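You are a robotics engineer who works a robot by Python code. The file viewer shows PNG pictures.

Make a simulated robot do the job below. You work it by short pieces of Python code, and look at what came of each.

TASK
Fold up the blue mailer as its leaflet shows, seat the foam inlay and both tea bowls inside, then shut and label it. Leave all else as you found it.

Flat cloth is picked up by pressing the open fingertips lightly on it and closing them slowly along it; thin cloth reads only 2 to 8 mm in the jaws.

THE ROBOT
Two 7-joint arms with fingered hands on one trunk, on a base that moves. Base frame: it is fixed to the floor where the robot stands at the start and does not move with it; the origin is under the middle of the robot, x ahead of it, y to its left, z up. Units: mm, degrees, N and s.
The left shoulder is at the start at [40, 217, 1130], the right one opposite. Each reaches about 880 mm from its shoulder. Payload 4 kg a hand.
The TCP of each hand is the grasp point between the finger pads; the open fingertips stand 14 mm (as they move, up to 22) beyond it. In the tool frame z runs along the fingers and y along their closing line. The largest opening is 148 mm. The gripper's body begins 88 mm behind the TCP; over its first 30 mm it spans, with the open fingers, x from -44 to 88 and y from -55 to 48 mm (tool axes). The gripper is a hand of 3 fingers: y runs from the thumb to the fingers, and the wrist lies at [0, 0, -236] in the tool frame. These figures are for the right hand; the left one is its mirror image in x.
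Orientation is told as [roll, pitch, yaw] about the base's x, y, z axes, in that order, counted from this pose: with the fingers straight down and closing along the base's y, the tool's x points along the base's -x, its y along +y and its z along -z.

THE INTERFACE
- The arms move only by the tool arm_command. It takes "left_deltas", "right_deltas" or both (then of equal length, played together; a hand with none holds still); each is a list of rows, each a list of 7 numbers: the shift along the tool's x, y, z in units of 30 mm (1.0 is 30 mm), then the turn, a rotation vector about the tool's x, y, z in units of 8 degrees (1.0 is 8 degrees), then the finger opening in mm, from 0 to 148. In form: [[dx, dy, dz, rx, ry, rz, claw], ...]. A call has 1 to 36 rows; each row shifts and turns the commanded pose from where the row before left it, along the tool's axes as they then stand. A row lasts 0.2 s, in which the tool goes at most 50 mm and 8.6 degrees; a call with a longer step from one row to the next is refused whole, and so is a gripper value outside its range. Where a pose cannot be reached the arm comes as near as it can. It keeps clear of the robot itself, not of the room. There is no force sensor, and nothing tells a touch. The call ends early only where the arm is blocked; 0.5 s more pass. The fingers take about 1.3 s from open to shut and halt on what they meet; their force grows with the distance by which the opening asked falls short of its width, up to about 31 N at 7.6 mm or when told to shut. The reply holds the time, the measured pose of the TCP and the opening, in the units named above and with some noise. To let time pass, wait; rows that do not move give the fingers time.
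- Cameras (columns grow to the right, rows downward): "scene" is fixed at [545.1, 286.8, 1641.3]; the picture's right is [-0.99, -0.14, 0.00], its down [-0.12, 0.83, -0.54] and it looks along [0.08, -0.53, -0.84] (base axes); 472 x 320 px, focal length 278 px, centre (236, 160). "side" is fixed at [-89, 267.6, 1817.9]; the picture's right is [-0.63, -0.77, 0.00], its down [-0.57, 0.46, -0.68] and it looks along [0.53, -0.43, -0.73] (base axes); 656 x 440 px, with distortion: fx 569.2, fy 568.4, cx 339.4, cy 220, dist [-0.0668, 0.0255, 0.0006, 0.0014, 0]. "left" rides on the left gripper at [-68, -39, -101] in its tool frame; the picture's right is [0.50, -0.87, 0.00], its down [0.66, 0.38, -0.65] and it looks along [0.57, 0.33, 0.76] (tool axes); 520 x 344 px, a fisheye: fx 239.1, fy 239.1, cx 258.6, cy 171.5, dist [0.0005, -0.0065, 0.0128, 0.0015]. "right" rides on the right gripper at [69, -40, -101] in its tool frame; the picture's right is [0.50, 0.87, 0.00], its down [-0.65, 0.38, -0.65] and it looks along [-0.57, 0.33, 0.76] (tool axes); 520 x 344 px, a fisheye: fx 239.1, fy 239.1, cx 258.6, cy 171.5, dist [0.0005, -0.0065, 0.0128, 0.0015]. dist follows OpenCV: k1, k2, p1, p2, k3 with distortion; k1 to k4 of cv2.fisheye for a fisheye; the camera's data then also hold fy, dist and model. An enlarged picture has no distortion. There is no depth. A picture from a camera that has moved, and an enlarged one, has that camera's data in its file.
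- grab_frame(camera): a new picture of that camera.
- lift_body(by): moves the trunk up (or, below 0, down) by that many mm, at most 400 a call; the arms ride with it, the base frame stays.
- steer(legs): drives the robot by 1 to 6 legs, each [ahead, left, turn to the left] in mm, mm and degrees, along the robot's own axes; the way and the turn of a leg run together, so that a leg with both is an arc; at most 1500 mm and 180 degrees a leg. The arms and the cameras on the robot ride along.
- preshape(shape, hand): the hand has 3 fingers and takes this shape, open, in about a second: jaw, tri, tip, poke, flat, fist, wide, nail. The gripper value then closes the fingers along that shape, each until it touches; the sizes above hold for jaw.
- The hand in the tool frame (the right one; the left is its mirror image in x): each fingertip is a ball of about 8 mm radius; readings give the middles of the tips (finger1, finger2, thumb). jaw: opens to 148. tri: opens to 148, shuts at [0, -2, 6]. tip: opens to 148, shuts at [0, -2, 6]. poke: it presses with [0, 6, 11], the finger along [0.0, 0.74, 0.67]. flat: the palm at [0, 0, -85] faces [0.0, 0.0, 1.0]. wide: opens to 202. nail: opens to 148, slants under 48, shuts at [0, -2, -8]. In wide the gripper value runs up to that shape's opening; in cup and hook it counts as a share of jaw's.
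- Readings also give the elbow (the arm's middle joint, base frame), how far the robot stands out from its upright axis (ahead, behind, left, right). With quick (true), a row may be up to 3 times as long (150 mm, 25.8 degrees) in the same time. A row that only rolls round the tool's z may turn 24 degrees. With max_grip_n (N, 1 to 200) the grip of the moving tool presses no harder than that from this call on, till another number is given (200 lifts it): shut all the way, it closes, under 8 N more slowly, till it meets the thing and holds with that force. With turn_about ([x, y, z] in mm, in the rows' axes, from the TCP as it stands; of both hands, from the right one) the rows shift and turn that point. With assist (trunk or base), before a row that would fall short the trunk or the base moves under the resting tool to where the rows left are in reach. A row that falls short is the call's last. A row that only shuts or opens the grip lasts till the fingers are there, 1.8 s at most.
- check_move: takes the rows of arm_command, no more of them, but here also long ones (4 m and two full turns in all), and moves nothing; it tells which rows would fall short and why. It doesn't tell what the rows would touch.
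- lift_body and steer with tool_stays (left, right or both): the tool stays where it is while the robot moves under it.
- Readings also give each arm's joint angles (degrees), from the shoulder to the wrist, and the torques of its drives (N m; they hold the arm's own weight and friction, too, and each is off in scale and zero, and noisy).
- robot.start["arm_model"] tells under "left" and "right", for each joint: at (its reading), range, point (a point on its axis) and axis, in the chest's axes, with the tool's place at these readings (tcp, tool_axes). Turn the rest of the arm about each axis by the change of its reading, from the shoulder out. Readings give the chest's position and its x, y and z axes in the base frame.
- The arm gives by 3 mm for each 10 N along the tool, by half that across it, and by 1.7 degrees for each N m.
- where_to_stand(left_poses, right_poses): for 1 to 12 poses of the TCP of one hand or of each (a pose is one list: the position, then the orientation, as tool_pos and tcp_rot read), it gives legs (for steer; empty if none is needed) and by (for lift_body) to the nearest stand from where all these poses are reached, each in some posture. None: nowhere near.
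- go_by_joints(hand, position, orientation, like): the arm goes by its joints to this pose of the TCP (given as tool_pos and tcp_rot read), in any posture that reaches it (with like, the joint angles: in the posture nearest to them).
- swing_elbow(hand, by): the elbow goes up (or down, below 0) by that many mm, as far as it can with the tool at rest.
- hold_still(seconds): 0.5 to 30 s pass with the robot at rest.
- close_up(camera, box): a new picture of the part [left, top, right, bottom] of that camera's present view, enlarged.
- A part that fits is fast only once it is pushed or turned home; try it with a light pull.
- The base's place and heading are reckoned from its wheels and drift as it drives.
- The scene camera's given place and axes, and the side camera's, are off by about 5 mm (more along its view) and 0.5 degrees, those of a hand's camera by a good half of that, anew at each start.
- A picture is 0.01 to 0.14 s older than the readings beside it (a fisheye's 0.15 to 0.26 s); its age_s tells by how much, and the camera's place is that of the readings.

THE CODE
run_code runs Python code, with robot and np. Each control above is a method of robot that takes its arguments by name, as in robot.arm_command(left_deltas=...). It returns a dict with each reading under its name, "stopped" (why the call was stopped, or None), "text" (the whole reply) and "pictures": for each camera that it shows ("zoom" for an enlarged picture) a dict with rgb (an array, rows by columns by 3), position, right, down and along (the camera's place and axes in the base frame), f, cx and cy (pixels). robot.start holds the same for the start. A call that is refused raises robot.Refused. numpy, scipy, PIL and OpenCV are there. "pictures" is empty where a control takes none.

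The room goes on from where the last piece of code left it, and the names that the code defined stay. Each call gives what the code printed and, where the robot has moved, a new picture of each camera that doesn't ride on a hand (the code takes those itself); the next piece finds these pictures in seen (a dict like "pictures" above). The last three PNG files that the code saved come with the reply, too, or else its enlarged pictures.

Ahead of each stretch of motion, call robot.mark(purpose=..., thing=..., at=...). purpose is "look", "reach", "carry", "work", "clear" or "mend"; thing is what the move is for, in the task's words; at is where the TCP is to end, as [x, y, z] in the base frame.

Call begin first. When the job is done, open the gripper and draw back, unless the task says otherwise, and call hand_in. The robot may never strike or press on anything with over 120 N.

Request:
begin()

```text
The code runs in /workdir/runs/start0.
t: 0.0
left_tool_pos: [446.2, -81.0, 975.8]
left_tcp_rot: [0.1, 0.0, 0.0]
left_width: 148.2
left_shape: jaw
left_fingertips: [[-71.6, 41.1, 6.4], [70.5, 41.4, 5.9], [0.3, -81.4, 6.3]]
left_joint angles: [102.8, 1.6, -91.1, 88.7, -112.3, 108.7, -37.9]
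left_joint torques: [18.29, 1.08, 6.87, -1.57, 0.07, 0.2, -0.01]
left_elbow: [399.2, 197.1, 1211.4]
right_tool_pos: [383.9, -405.0, 1009.2]
right_tcp_rot: [0.2, 0.1, 0.1]
right_width: 147.7
right_shape: jaw
right_fingertips: [[70.6, 40.8, 5.7], [-71.1, 41.5, 5.8], [-0.1, -81.9, 6.1]]
right_joint angles: [-16.6, 128.7, 9.3, 114.9, -81.1, 78.4, 95.1]
right_joint torques: [9.41, 11.99, 5.44, -2.31, 0.0, 0.11, -0.04]
right_elbow: [134.0, -498.8, 1344.3]
trunk travel left (down, up): [-300.0, 206.0]
robot x, y, heading: [-0.7, 3.1, 0.3]
stands out: [540.0, 276.0, 276.0, 581.0]
chest position: [4.6, -2.9, 1129.6]
chest axes: [[1.0, 0.0, -0.004], [0.0, 1.0, 0.002], [0.004, -0.002, 1.0]]
at 0 s; pictures: scene, side
```

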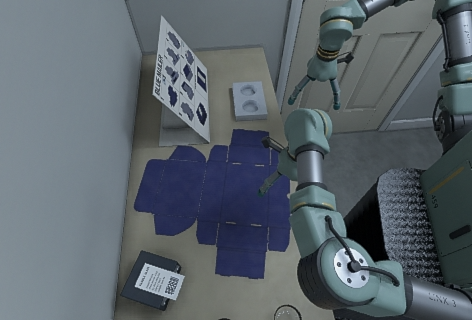

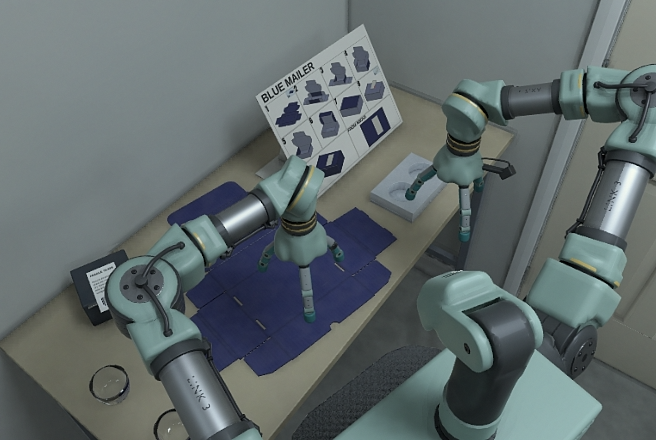

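```python
from PIL import Image
import cv2, json
print(robot.start.keys())
print(robot.start['text'])
print(json.dumps(robot.start['arm_model'],default=str))
def save(p,name):
    Image.fromarray(p['rgb']).save(name)
r=robot.close_up(camera='side',box=[245,15,415,205])
print(r.keys(), r['pictures'].keys(), {k:v for k,v in r['pictures']['zoom'].items() if k!='rgb'}, r['pictures']['zoom']['rgb'].shape)
save(r['pictures']['zoom'],'a.png')
```

```text
dict_keys(['stopped', 'text', 't', 'left_tool_pos', 'left_tcp_rot', 'left_width', 'left_shape', 'left_fingertips', 'left_joint angles', 'left_joint torques', 'left_elbow', 'right_tool_pos', 'right_tcp_rot', 'right_width', 'right_shape', 'right_fingertips', 'right_joint angles', 'right_joint torques', 'right_elbow', 'trunk travel left (down, up)', 'robot x, y, heading', 'stands out', 'chest position', 'chest axes', 'pictures', 'arm_model'])
t: 0.0
left_tool_pos: [446.2, -81.0, 975.8]
left_tcp_rot: [0.1, 0.0, 0.0]
left_width: 148.2
left_shape: jaw
left_fingertips: [[-71.6, 41.1, 6.4], [70.5, 41.4, 5.9], [0.3, -81.4, 6.3]]
left_joint angles: [102.8, 1.6, -91.1, 88.7, -112.3, 108.7, -37.9]
left_joint torques: [18.29, 1.08, 6.87, -1.57, 0.07, 0.2, -0.01]
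left_elbow: [399.2, 197.1, 1211.4]
right_tool_pos: [383.9, -405.0, 1009.2]
right_tcp_rot: [0.2, 0.1, 0.1]
right_width: 147.7
right_shape: jaw
right_fingertips: [[70.6, 40.8, 5.7], [-71.1, 41.5, 5.8], [-0.1, -81.9, 6.1]]
right_joint angles: [-16.6, 128.7, 9.3, 114.9, -81.1, 78.4, 95.1]
right_joint torques: [9.41, 11.99, 5.44, -2.31, 0.0, 0.11, -0.04]
right_elbow: [134.0, -498.8, 1344.3]
trunk travel left (down, up): [-300.0, 206.0]
robot x, y, heading: [-0.7, 3.1, 0.3]
stands out: [540.0, 276.0, 276.0, 581.0]
chest position: [4.6, -2.9, 1129.6]
chest axes: [[1.0, 0.0, -0.004], [0.0, 1.0, 0.002], [0.004, -0.002, 1.0]]
{"left": {"at": [102.79, 1.56, -91.12, 88.75, -112.27, 108.72, -37.86], "range": [[-66.0, 170.0], [-23.0, 147.0], [-147.0, 147.0], [2.0, 144.0], [-164.0, 164.0], [-164.0, 164.0], [-172.0, 172.0]], "point": [[35.5, 148.7, 0.7], [35.5, 218.9, 0.5], [142.2, 221.9, 25.2], [392.1, 198.9, 82.4], [426.0, 111.6, 88.7], [435.9, -77.0, 87.5], [436.3, -77.2, 32.5]], "axis": [[0.0, -1.0, 0.002], [-0.2253, 0.002, 0.9743], [-0.9739, -0.0277, -0.2251], [0.2247, 0.0176, -0.9743], [-0.0522, 0.9986, 0.006], [0.6799, 0.5334, 0.5033], [-0.0071, 0.0032, 1.0]], "slides": [false, false, false, false, false, false, false], "tcp": [437.5, -77.7, -148.1], "tool_axes": [[-1.0, -0.0004, -0.0071], [-0.0004, 1.0, -0.0032], [0.0071, -0.0032, -1.0]]}, "right": {"at": [-16.56, 128.7, 9.26, 114.9, -81.06, 78.43, 95.08], "range": [[-66.0, 170.0], [-23.0, 147.0], [-147.0, 147.0], [2.0, 144.0], [-164.0, 164.0], [-164.0, 164.0], [-172.0, 172.0]], "point": [[35.5, -144.1, 1.3], [35.5, -214.3, 1.4], [54.7, -299.6, 67.3], [129.2, -495.8, 216.4], [219.1, -478.6, 195.6], [373.4, -399.4, 120.8], [373.8, -399.5, 65.8]], "axis": [[0.0, -1.0, 0.002], [-0.9596, 0.0006, 0.2813], [0.1759, -0.7792, 0.6016], [0.0622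, 0.6187, 0.7832], [0.817, 0.4191, -0.396], [-0.0733, 0.8613, -0.5028], [0.0069, -0.0025, -1.0]], "slides": [false, false, false, false, false, false, false], "tcp": [375.1, -400.0, -114.9], "tool_axes": [[-1.0, -0.0001, -0.0069], [-0.0001, 1.0, -0.0025], [0.0069, -0.0025, -1.0]]}}
dict_keys(['stopped', 'text', '2.30 times; it has an f, cx and cy of its own', 'pictures']) dict_keys(['zoom']) {'position': array([ -89. ,  267.6, 1817.9]), 'right': array([-0.6327, -0.7744,  0.    ]), 'down': array([-0.5666,  0.4629, -0.6817]), 'along': array([ 0.5279, -0.4313, -0.7317]), 'f': 1311.6, 'cx': 350.2, 'cy': 478.3, 'age_s': 0.072} (444, 656, 3)
at 0 s; pictures: a.png
```

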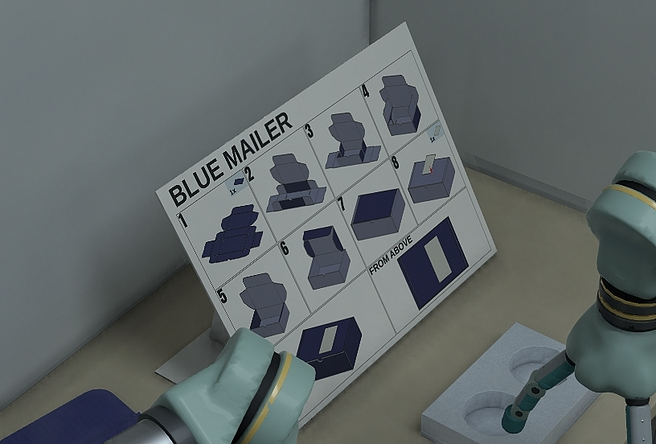

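```python
def zoom(cam,box):
    return robot.close_up(camera=cam,box=box)['pictures']['zoom']
Z=[]
for i,b in enumerate([[255,60,345,135],[315,30,405,105],[280,100,400,190]]):
    z=zoom('side',b); Z.append(z)
    im=Image.fromarray(z['rgb']); im=im.resize((im.width*2,im.height*2),Image.LANCZOS); im.save(f'z{i}.png')
```

```text
at 0 s; pictures: z0.png, z1.png, z2.png
```

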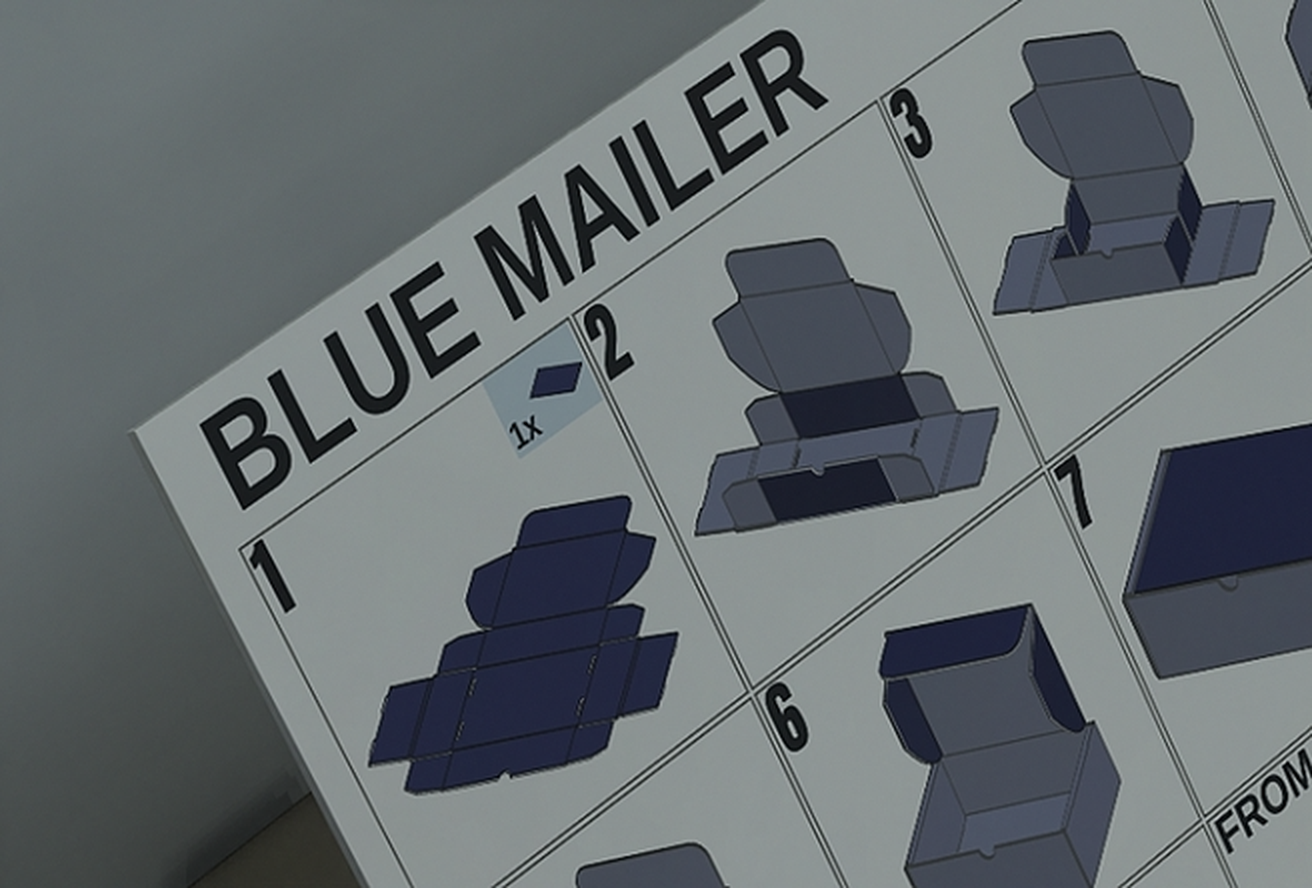

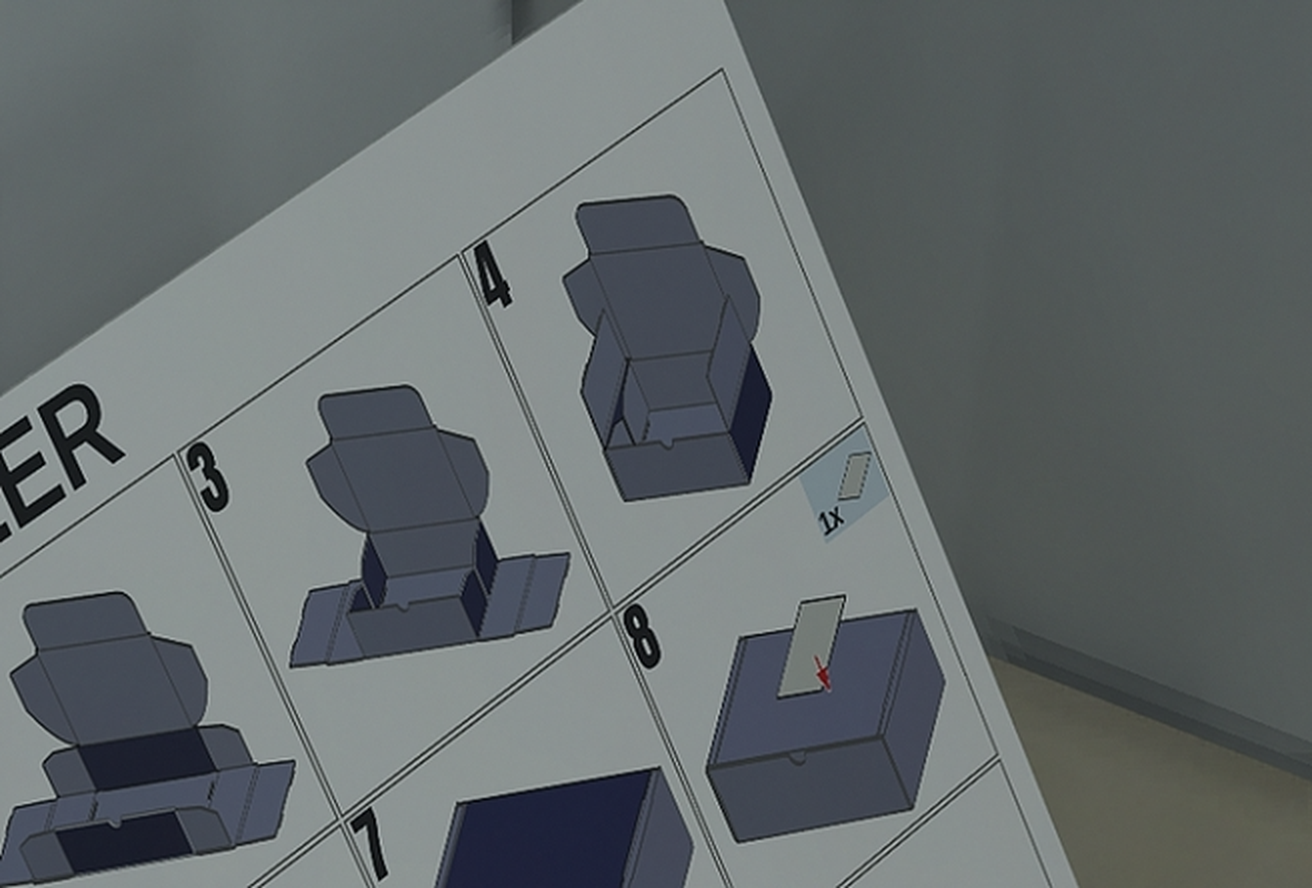

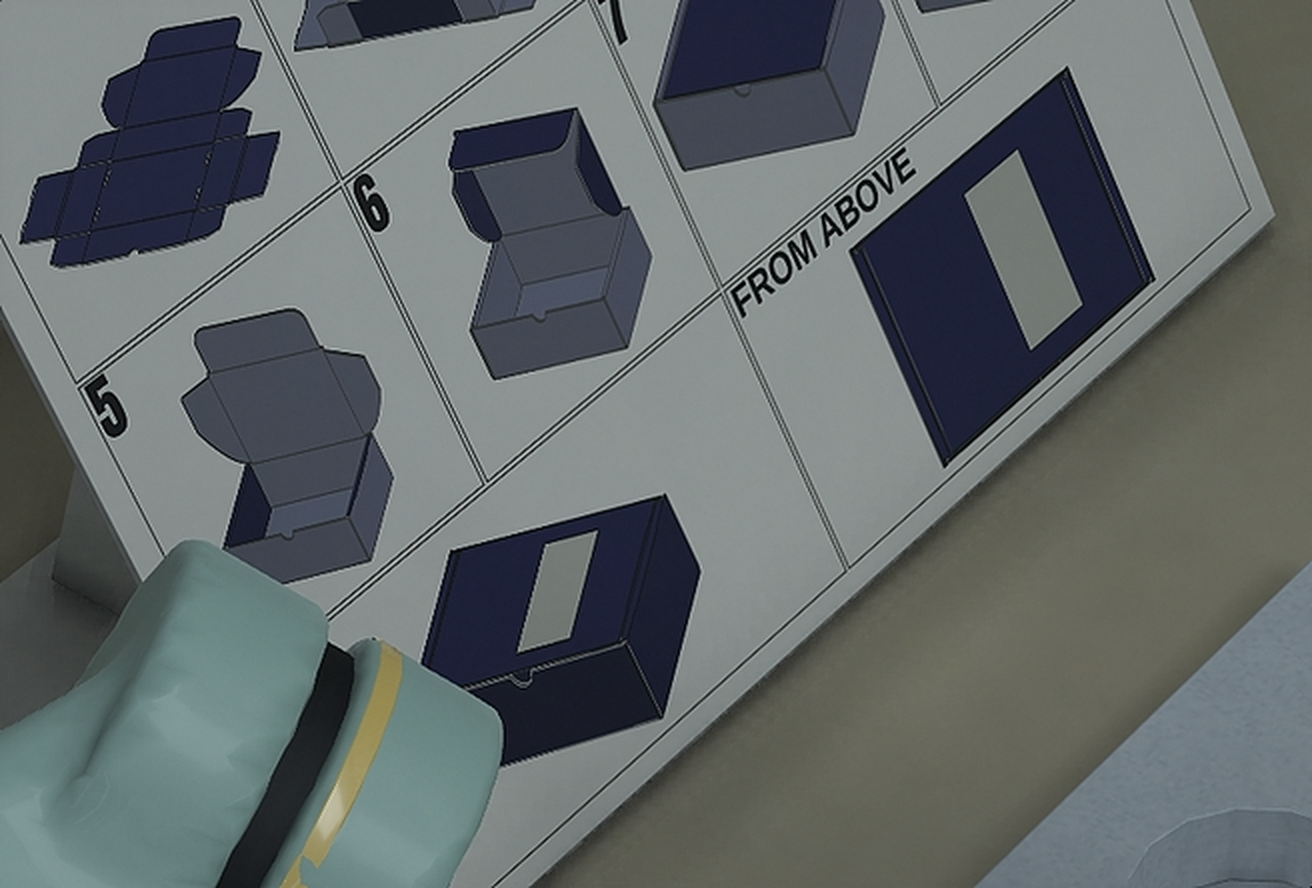

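```python
def grab(cam):
    r=robot.grab_frame(camera=cam); return r['pictures'][cam]
def sv(p,name,s=2):
    a=p['rgb'] if isinstance(p,dict) else p
    im=Image.fromarray(a); 
    if s!=1: im=im.resize((int(im.width*s),int(im.height*s)),Image.LANCZOS)
    im.save(name)
L0=grab('left'); R0=grab('right')
print({k:v for k,v in L0.items() if k!='rgb'})
sv(L0,'l.png'); sv(R0,'r.png')
S0=zoom('scene',[115,115,315,295]); sv(S0,'s.png',3)
print({k:v for k,v in S0.items() if k!='rgb'},S0['rgb'].shape)
print({k:v for k,v in robot.start['pictures']['side'].items() if k!='rgb'})
```

```text
{'position': array([ 513.1, -121.3, 1078.3]), 'right': array([-0.5   , -0.866 , -0.0013]), 'down': array([-0.6538,  0.3765,  0.6564]), 'along': array([-0.568 ,  0.3291, -0.7544]), 'f': 239.1, 'cx': 258.6, 'cy': 171.5, 'fy': 239.1, 'dist': array([ 0.0005, -0.0065,  0.0128,  0.0015]), 'model': 'fisheye', 'age_s': 0.187}
{'position': array([ 545.1,  286.8, 1641.3]), 'right': array([-0.9895, -0.1442,  0.    ]), 'down': array([-0.1215,  0.8339, -0.5384]), 'along': array([ 0.0777, -0.5328, -0.8427]), 'f': 494.8, 'cx': 273.3, 'cy': 80.0, 'age_s': 0.041} (320, 472, 3)
{'position': array([ -89. ,  267.6, 1817.9]), 'right': array([-0.6327, -0.7744,  0.    ]), 'down': array([-0.5666,  0.4629, -0.6817]), 'along': array([ 0.5279, -0.4313, -0.7317]), 'f': 569.2, 'cx': 339.4, 'cy': 220.0, 'fy': 568.4, 'dist': array([-0.0668,  0.0255,  0.0006,  0.0014,  0.    ]), 'model': 'radial', 'age_s': 0.072}
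at 0 s; pictures: l.png, r.png, s.png
```

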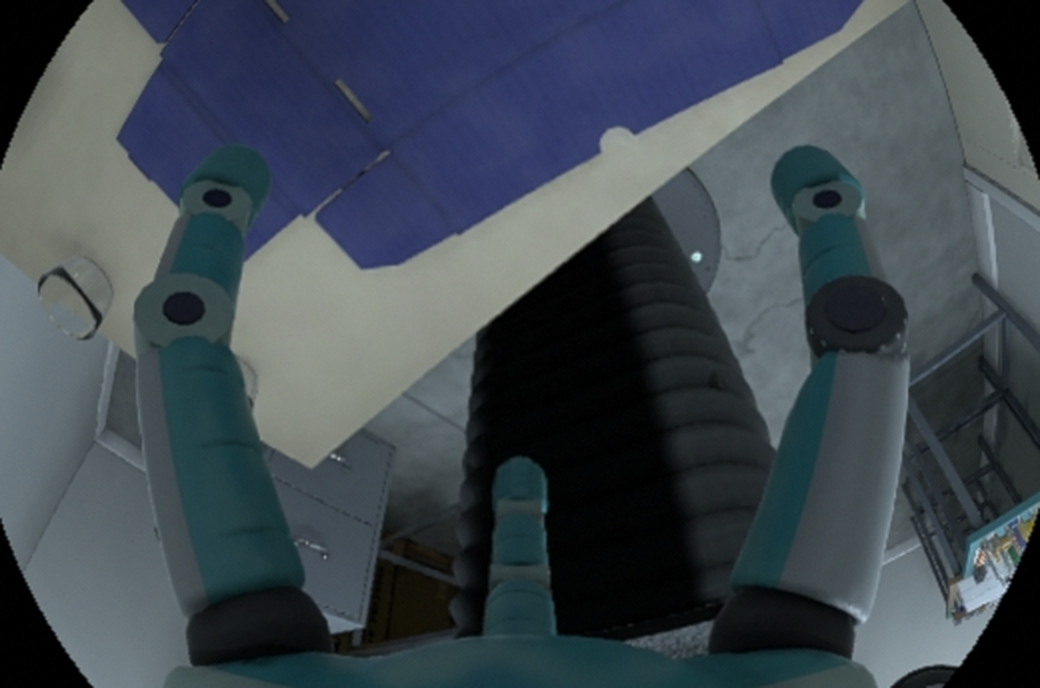

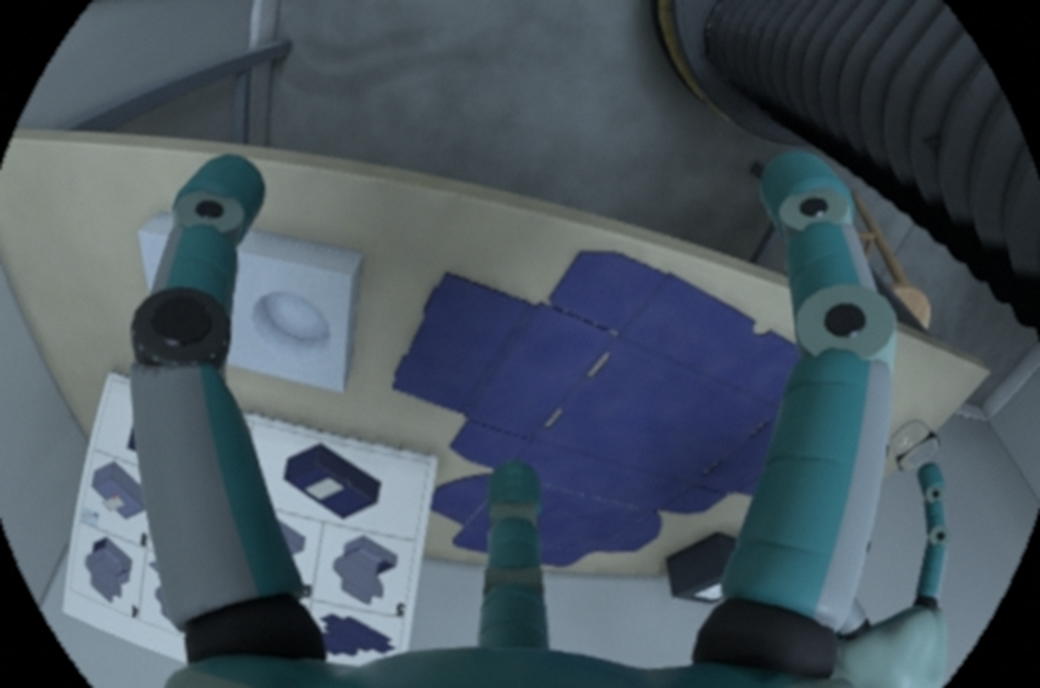

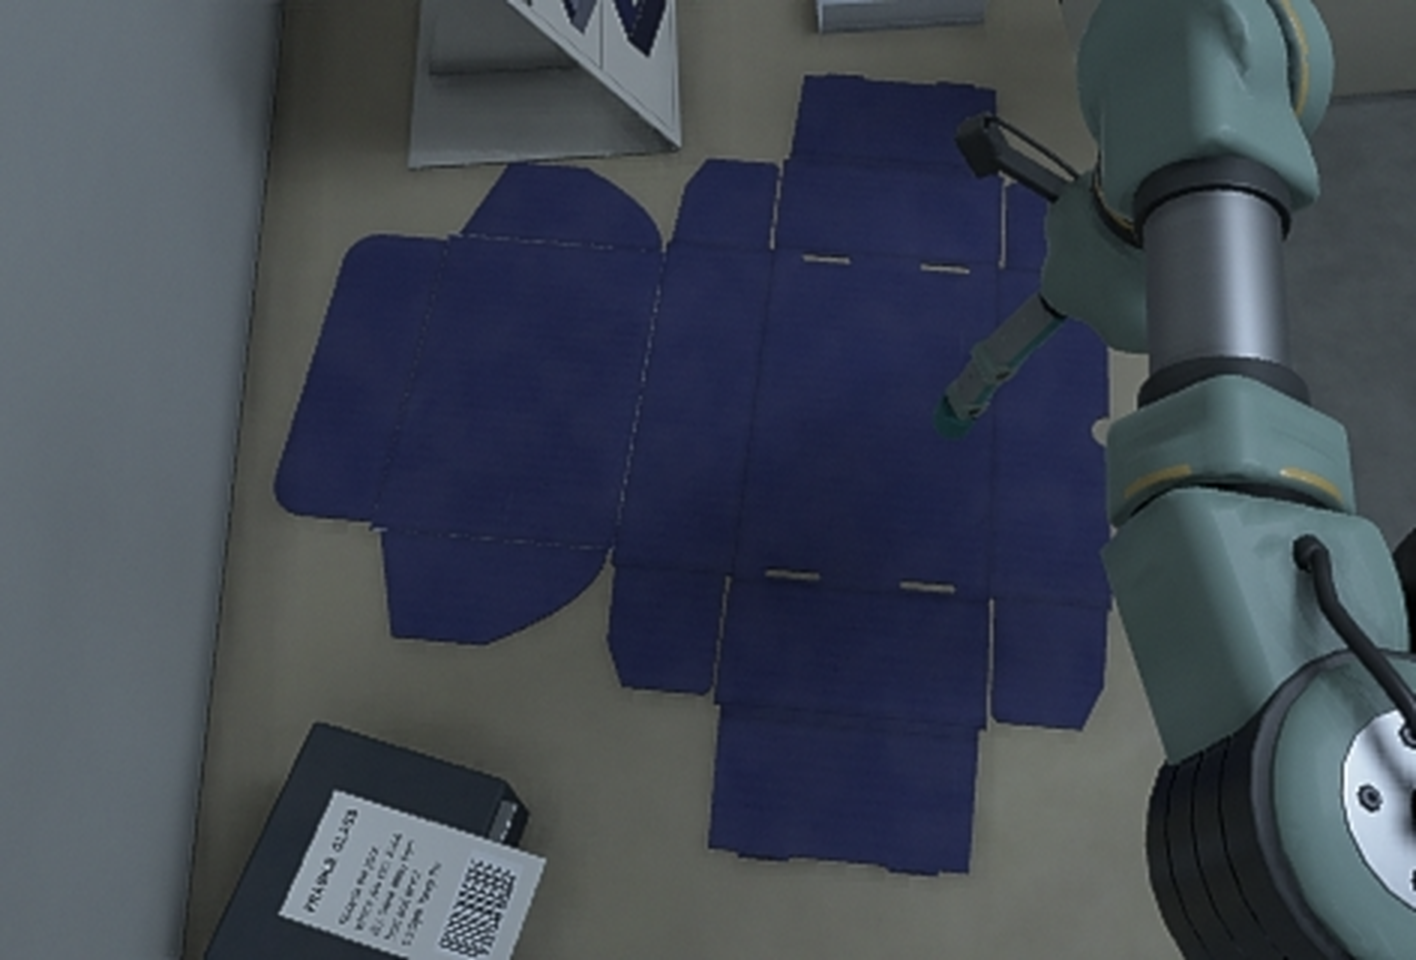

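```python
def ray(p,u,v):
    x=(u-p['cx'])/p['f']; y=(v-p['cy'])/p.get('fy',p['f'])
    m=p.get('model')
    if m=='fisheye':
        k=p['dist']; rd=np.hypot(x,y); th=rd
        for _ in range(20):
            th=th-(th*(1+k[0]*th**2+k[1]*th**4+k[2]*th**6+k[3]*th**8)-rd)/(1+3*k[0]*th**2+5*k[1]*th**4+7*k[2]*th**6+9*k[3]*th**8)
        d=np.array([x/max(rd,1e-9)*np.sin(th),y/max(rd,1e-9)*np.sin(th),np.cos(th)])
    elif m=='radial':
        K=np.array([[p['f'],0,p['cx']],[0,p['fy'],p['cy']],[0,0,1]])
        q=cv2.undistortPoints(np.array([[[u,v]]],float),K,np.array(p['dist']))[0,0]; d=np.array([q[0],q[1],1])
    else: d=np.array([x,y,1])
    w=d[0]*np.array(p['right'])+d[1]*np.array(p['down'])+d[2]*np.array(p['along'])
    return np.array(p['position'],float), w/np.linalg.norm(w)
def proj(p,X):
    X=np.atleast_2d(np.array(X,float))-p['position']
    c=np.stack([X@p['right'],X@p['down'],X@p['along']],1)
    m=p.get('model')
    if m=='fisheye':
        k=p['dist']; r=np.hypot(c[:,0],c[:,1]); th=np.arctan2(r,c[:,2]); rd=th*(1+k[0]*th**2+k[1]*th**4+k[2]*th**6+k[3]*th**8)
        x=c[:,0]/np.maximum(r,1e-9)*rd; y=c[:,1]/np.maximum(r,1e-9)*rd
    else:
        x=c[:,0]/c[:,2]; y=c[:,1]/c[:,2]
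        if m=='radial':
            k1,k2,p1,p2,k3=p['dist']; r2=x*x+y*y; g=1+k1*r2+k2*r2**2+k3*r2**3
            x,y=x*g+2*p1*x*y+p2*(r2+2*x*x), y*g+p1*(r2+2*y*y)+2*p2*x*y
    return np.stack([x*p['f']+p['cx'],y*p.get('fy',p['f'])+p['cy']],1)
def onz(p,u,v,z):
    o,d=ray(p,u,v); return o+d*(z-o[2])/d[2]
def tri(obs):
    A=np.zeros((3,3));b=np.zeros(3);rs=[]
    for p,u,v in obs:
        o,d=ray(p,u,v);M=np.eye(3)-np.outer(d,d);A+=M;b+=M@o;rs.append((o,M))
    X=np.linalg.solve(A,b); return X,[round(float(np.linalg.norm(M@(X-o))),1) for o,M in rs]
np.set_printoptions(precision=1,suppress=True)
D0=zoom('side',[160,170,410,390]); sv(D0,'d.png',2)
# slots
s=lambda u,v:(S0,(u+.5)/3-.5,(v+.5)/3-.5)
l=lambda u,v:(L0,(u+.5)/2-.5,(v+.5)/2-.5)
rr=lambda u,v:(R0,(u+.5)/2-.5,(v+.5)/2-.5)
print(tri([s(928,586),l(353,100)]))
print(tri([s(945,268),rr(598,364)]))
print(tri([s(827,259),rr(555,416)]))
print(tri([s(1082,729),l(362,268)]))
print(tri([s(806,75),rr(393,387)]))
print(tri([s(996,90),rr(447,272)]))
print(tri([s(710,847),l(118,137)]))
```

```text
(array([521.1, -14. , 807.4]), [5.1, 5.1])
(array([ 535.7, -233.5,  801.2]), [2.7, 2.7])
(array([ 614.5, -228.6,  801.9]), [2.5, 2.5])
(array([428.6,  53.9, 810.2]), [5.5, 5.5])
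(array([ 654. , -383.7,  801.8]), [0.5, 0.5])
(array([ 515.5, -391.5,  797.8]), [1.4, 1.4])
(array([621.2, 145.2, 806.1]), [4.2, 4.2])
at 0 s; pictures: d.png
```

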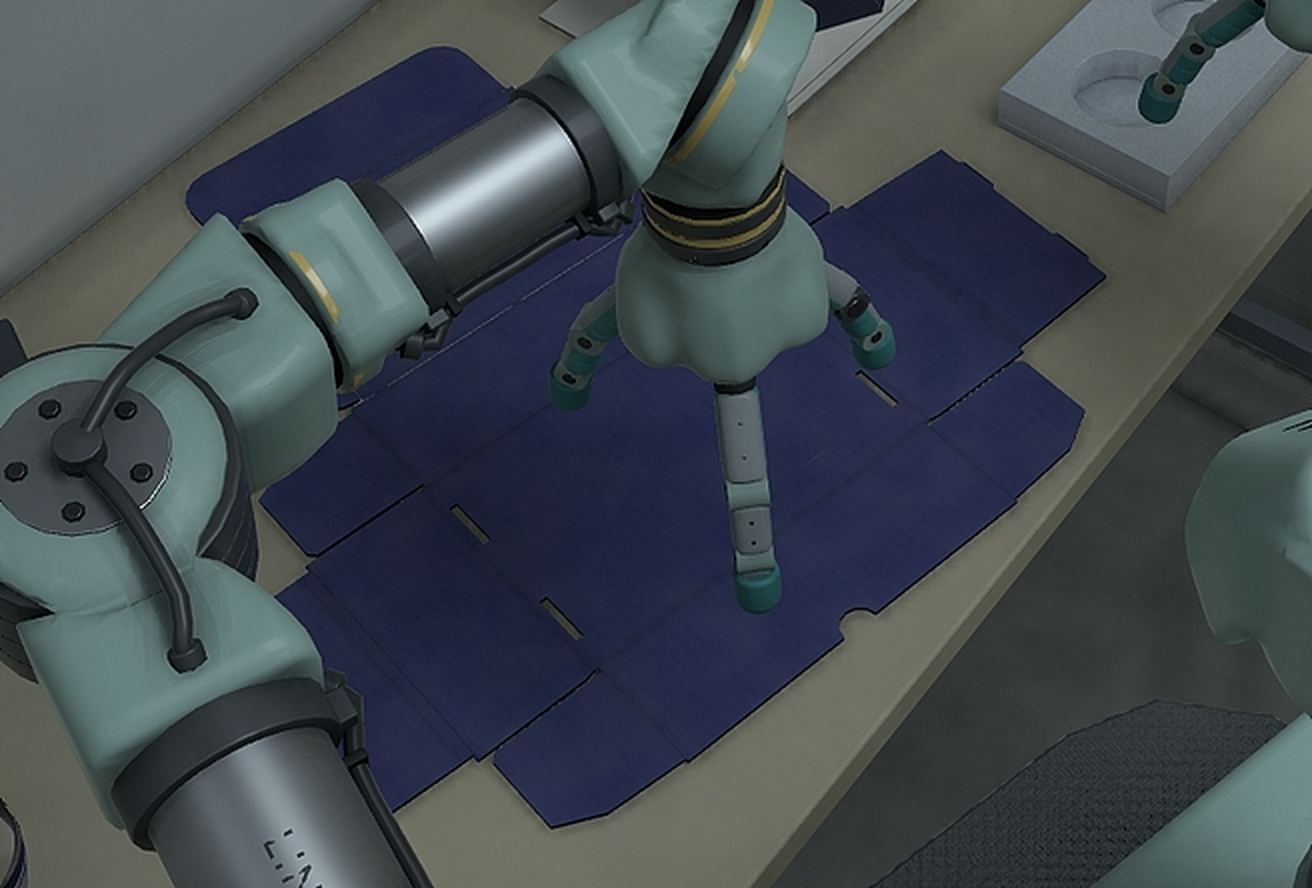

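```python
from scipy.spatial.transform import Rotation as Rot
from scipy.optimize import least_squares
R00=np.diag([-1.,1,-1])
def rpy2R(r): return Rot.from_euler('xyz',r,degrees=True).as_matrix()@R00
def R2rpy(R): return Rot.from_matrix(R@R00.T).as_euler('xyz',degrees=True)
st=robot.start
def tips(st,h):
    R=rpy2R(st[h+'_tcp_rot']); return np.array(st[h+'_tool_pos'])+np.array(st[h+'_fingertips'])@R.T
print(tips(st,'left'),tips(st,'right'))
def mark(p,pts,s=2,col=(255,0,0),img=None,r=3):
    a=cv2.resize(p['rgb'],None,fx=s,fy=s,interpolation=cv2.INTER_CUBIC) if img is None else img
    for q in proj(p,pts):
        if np.all(np.abs(q)<5000): cv2.circle(a,(int(round((q[0]+.5)*s-.5)),int(round((q[1]+.5)*s-.5))),r,col,1)
    return a
T=np.vstack([tips(st,'left'),tips(st,'right')])
D1=zoom('side',[245,170,485,330]); sv(mark(D1,T),'a.png',1)
S1=zoom('scene',[240,65,360,205]); sv(mark(S1,T,3),'b.png',1)
a=mark(L0,T); b=mark(R0,T); sv(np.vstack([a,b]),'c.png',1)
```

```text
[[ 517.8  -39.9  969.5]
 [ 375.7  -39.6  970. ]
 [ 445.9 -162.4  969.4]] [[ 313.2 -364.3 1003.8]
 [ 454.9 -363.4 1003.4]
 [ 384.1 -486.9 1002.8]]
at 0 s; pictures: a.png, b.png, c.png
```

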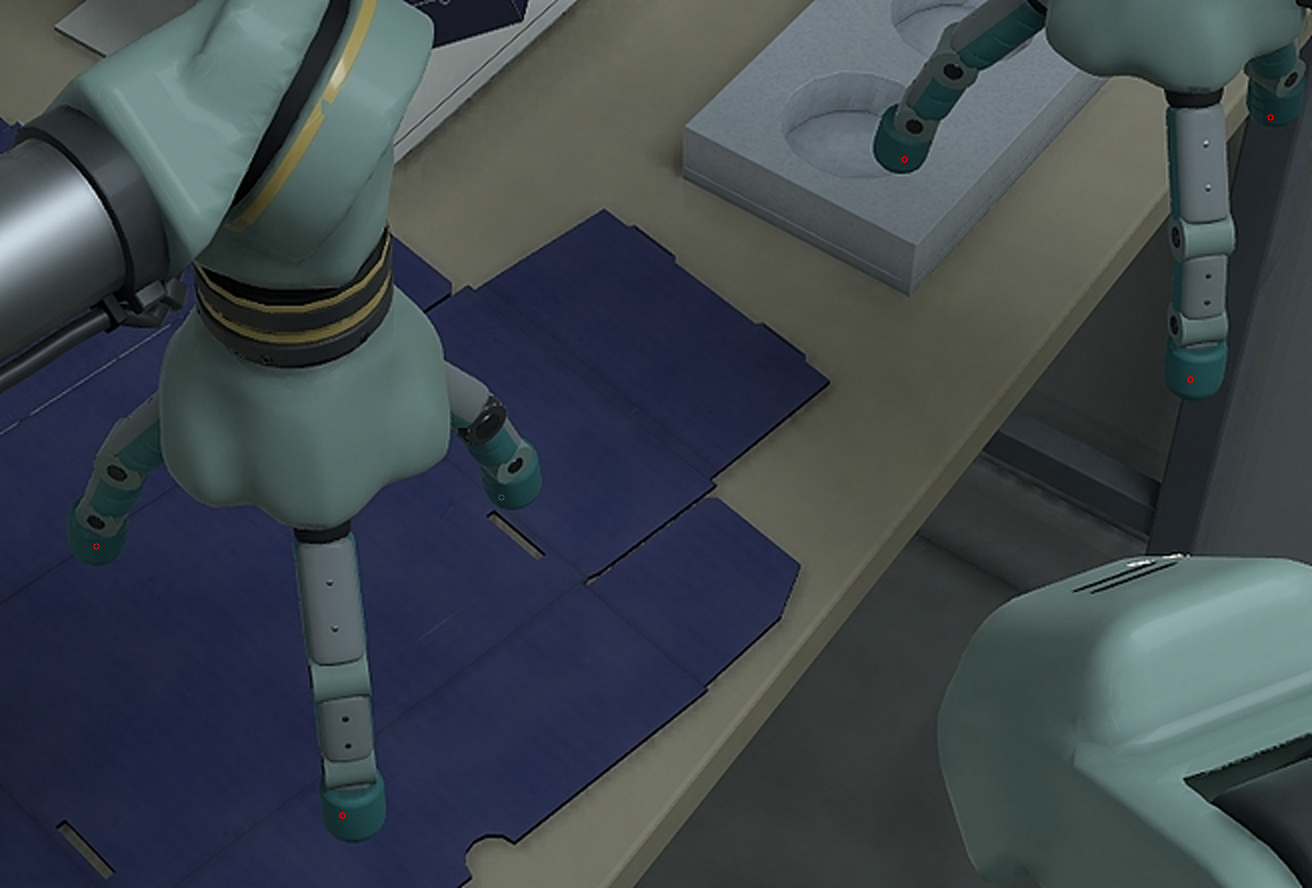

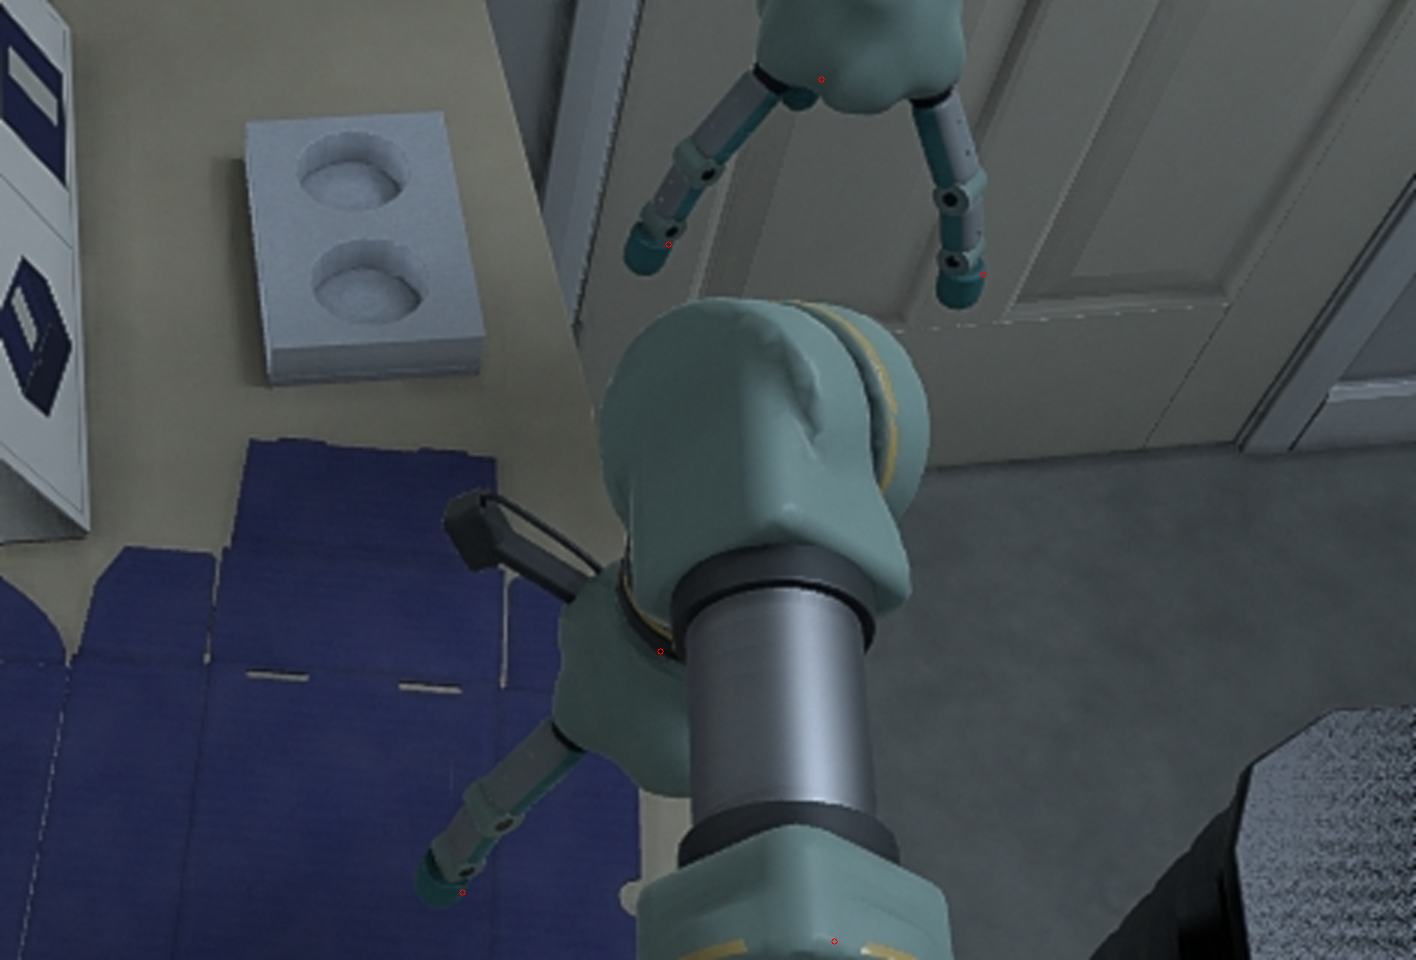

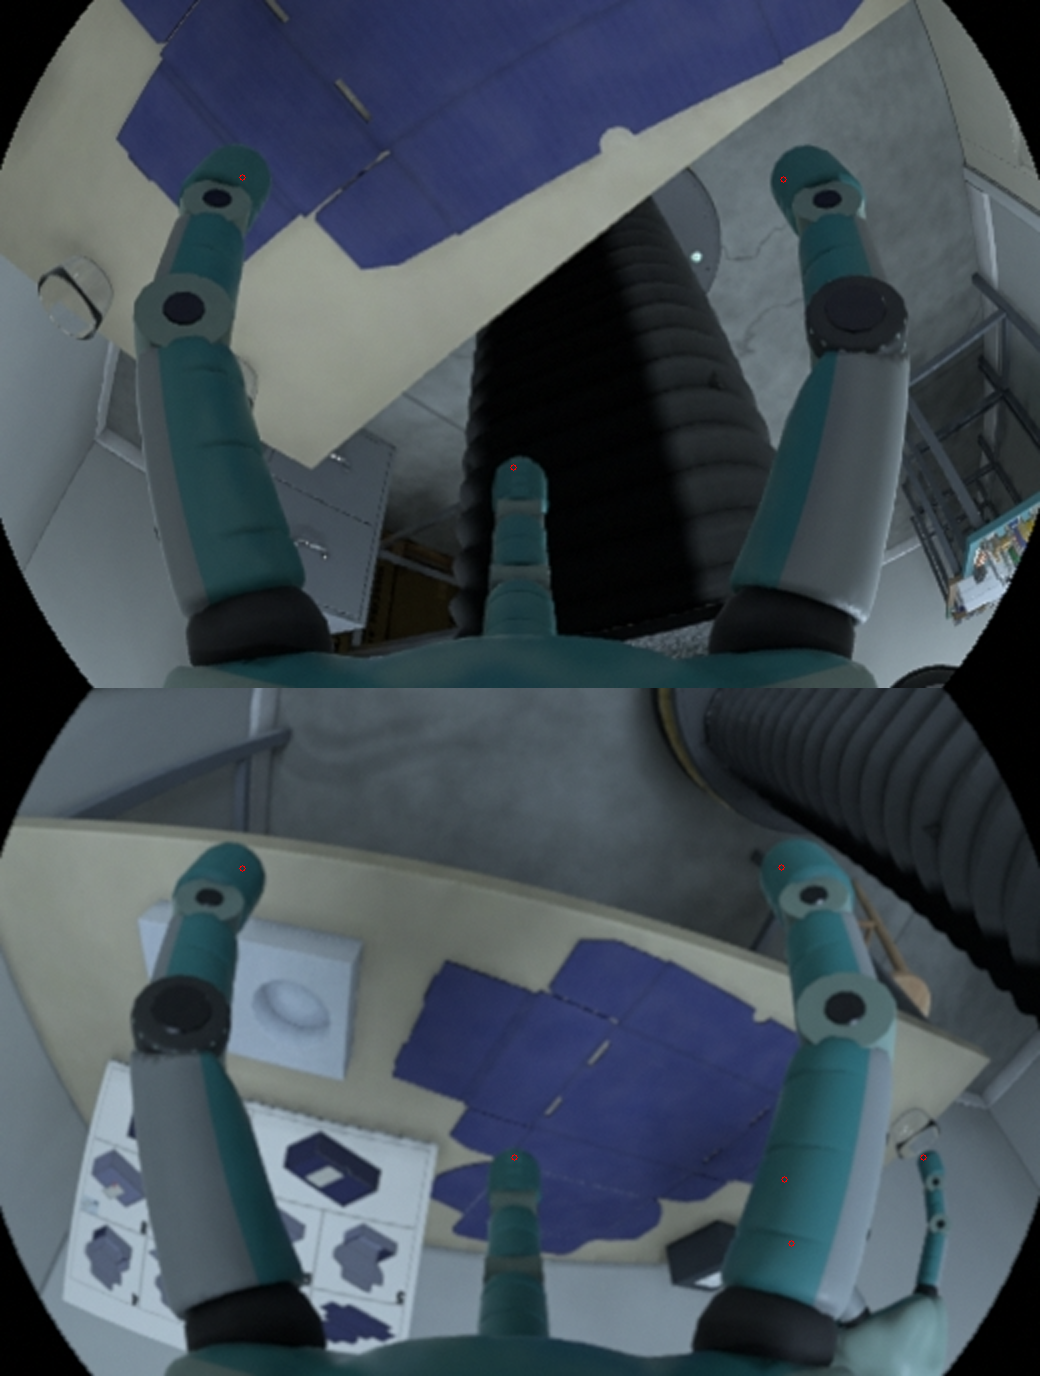

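```python
def U(p,s): return lambda u,v:(p,(u+.5)/s-.5,(v+.5)/s-.5)
s=U(S0,3); s1=U(S1,3); l=U(L0,2); rr=U(R0,2); d0=U(D0,2); d1=U(D1,2)
for p,c in [(S0,'scene'),(S1,'scene'),(D0,'side'),(D1,'side'),(L0,'left'),(R0,'right')]: p['cam']=c
obs={
 'A':[s(928,586),l(353,100),d0(562,619),d1(86,850)],
 'B':[s(793,575),d0(470,524)],
 'C':[s(945,268),rr(598,364),d0(877,388),d1(517,535),s1(430,688)],
 'D':[s(827,259),rr(555,416),s1(277,677)],
 'E':[s(1082,729),l(362,268),d0(553,827)],
 'F':[s(806,75),rr(393,387),d0(942,151),d1(604,209),s1(250,439)],
 'G':[s(996,90),rr(447,272),d0(1106,276),d1(829,382),s1(496,459)],
 'H':[s(710,847),l(118,137)],
 'I':[s(991,600),l(388,153),d0(599,671)],
 'J':[s(1003,267),rr(619,333),d0(929,424),d1(587,582)],
 'K':[l(460,235),d0(688,762)],
 'M':[l(783,62),d0(1016,500),d1(707,689),rr(668,273)],
 'N':[s(726,576),d0(423,487)],
}
tipobs=[(T[0]+[2,1,3],d1(98,535)),(T[1]+[-2,1,3],d1(353,810)),(T[2]+[0,-3,3],d1(511,482)),
 (T[4]+[2,1,3],d1(903,146)),(T[3]+[-2,1,3],d1(1196,370)),(T[5]+[0,-3,3],d1(1275,100)),
 (T[0]+[2,1,3],s1(440,881)),(T[4]+[2,1,3],s1(646,251)),(T[3]+[-2,1,3],s1(960,284))]
cams=['scene','side','left','right']
def corr(p,c):
    # c: rotvec (deg, camera axes), shift (mm, camera axes)
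    B=np.stack([p['right'],p['down'],p['along']],1)
    u_,_,v_=np.linalg.svd(B); B=u_@v_
    B2=B@Rot.from_rotvec(c[:3],degrees=True).as_matrix()
    q=dict(p); q['right'],q['down'],q['along']=B2.T; q['position']=np.array(p['position'])+B@c[3:6]; return q
names=list(obs)
X0=np.array([onz(*obs[n][0],802)[:2] for n in names])
def res(x):
    C={c:x[6*i:6*i+6] for i,c in enumerate(cams)}; z=x[24]; P=x[25:].reshape(-1,2); r=[]
    for n,X in zip(names,P):
        for p,u,v in obs[n]:
            r+=list((proj(corr(p,C[p['cam']]),[X[0],X[1],z])[0]-[u,v])/0.8)
    for X,(p,u,v) in tipobs:
        r+=list((proj(corr(p,C[p['cam']]),X)[0]-[u,v])/p['f']*1000/2.0)
    for c in cams:
        k=1 if c in('scene','side') else .6
        r+=list(C[c]/np.array([.4,.4,.4,4,4,7])/k)
    return np.array(r)
sol=least_squares(res,np.r_[np.zeros(24),802,X0.ravel()])
np.set_printoptions(precision=2,suppress=True)
CAL={c:sol.x[6*i:6*i+6] for i,c in enumerate(cams)}
print(CAL,sol.x[24],np.sqrt(np.mean(sol.fun**2)))
print(np.sqrt(np.diag(np.linalg.inv(sol.jac.T@sol.jac)))[24:27])
print(dict(zip(names,sol.x[25:].reshape(-1,2))))
ZB=sol.x[24]
def zoom(cam,box):
    p=robot.close_up(camera=cam,box=box)['pictures']['zoom']; q=corr(p,CAL[cam]); q['cam']=cam; q['raw']=p; return q
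def grab(cam):
    p=robot.grab_frame(camera=cam)['pictures'][cam]; q=corr(p,CAL[cam]); q['cam']=cam; q['raw']=p; return q
def plan(p,x0,x1,y0,y1,z,k=2,grid=50,gain=1.0):
    # picture up = +x, picture left = +y
    H=int((x1-x0)*k);W=int((y1-y0)*k)
    xs=x1-(np.arange(H)+.5)/k; ys=y1-(np.arange(W)+.5)/k
    XX,YY=np.meshgrid(xs,ys,indexing='ij')
    q=proj(p,np.stack([XX.ravel(),YY.ravel(),np.full(XX.size,z)],1)).reshape(H,W,2).astype(np.float32)
    a=cv2.remap(p['rgb'],q[...,0],q[...,1],cv2.INTER_CUBIC)
    a=np.clip(a.astype(float)*gain,0,255).astype(np.uint8)
    if grid:
        for x in np.arange(np.ceil(x0/grid)*grid,x1,grid):
            cv2.putText(a,str(int(x)),(2,int((x1-x)*k)+4),0,.4,(255,255,0),1)
            for y in np.arange(np.ceil(y0/grid)*grid,y1,grid):
                cv2.drawMarker(a,(int((y1-y)*k),int((x1-x)*k)),(255,255,0),cv2.MARKER_CROSS,5,1)
        for y in np.arange(np.ceil(y0/grid)*grid,y1,grid):
            cv2.putText(a,str(int(y)),(int((y1-y)*k)-12,12),0,.4,(255,255,0),1)
    return a
Sa=zoom('scene',[120,120,300,290])
sv(plan(Sa,380,960,-450,200,ZB,2,gain=1.6),'a.png',1)
Sb=grab('scene'); sv(plan(Sb,300,1050,-800,500,ZB,1,100,1.4),'b.png',1)
Db=grab('side'); sv(plan(Db,300,1050,-800,600,ZB,1,100,1.4),'c.png',1)
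```

```text
{'scene': array([  0.15,   0.3 ,  -0.3 ,   1.46,   2.57, -18.29]), 'side': array([-0.13, -0.03,  0.37, -0.75, -0.99,  0.15]), 'left': array([ 0.03, -0.11, -0.12, -1.76, -1.14,  1.44]), 'right': array([ 0.04,  0.02,  0.06,  0.1 , -1.08, -1.06])} 804.1418943563344 0.43145439133164176
[1.84 1.25 1.17]
{'A': array([517.08, -11.58]), 'B': array([598.11,  -7.11]), 'C': array([ 529.53, -235.03]), 'D': array([ 609.41, -229.42]), 'E': array([422.25,  58.02]), 'F': array([ 648.78, -385.36]), 'G': array([ 507.98, -392.55]), 'H': array([618.4 , 149.49]), 'I': array([478.83,  -8.84]), 'J': array([ 491.78, -241.42]), 'K': array([408.05, -13.7 ]), 'M': array([ 421.59, -244.13]), 'N': array([636.03,  -0.59])}
at 0 s; pictures: a.png, b.png, c.png
```

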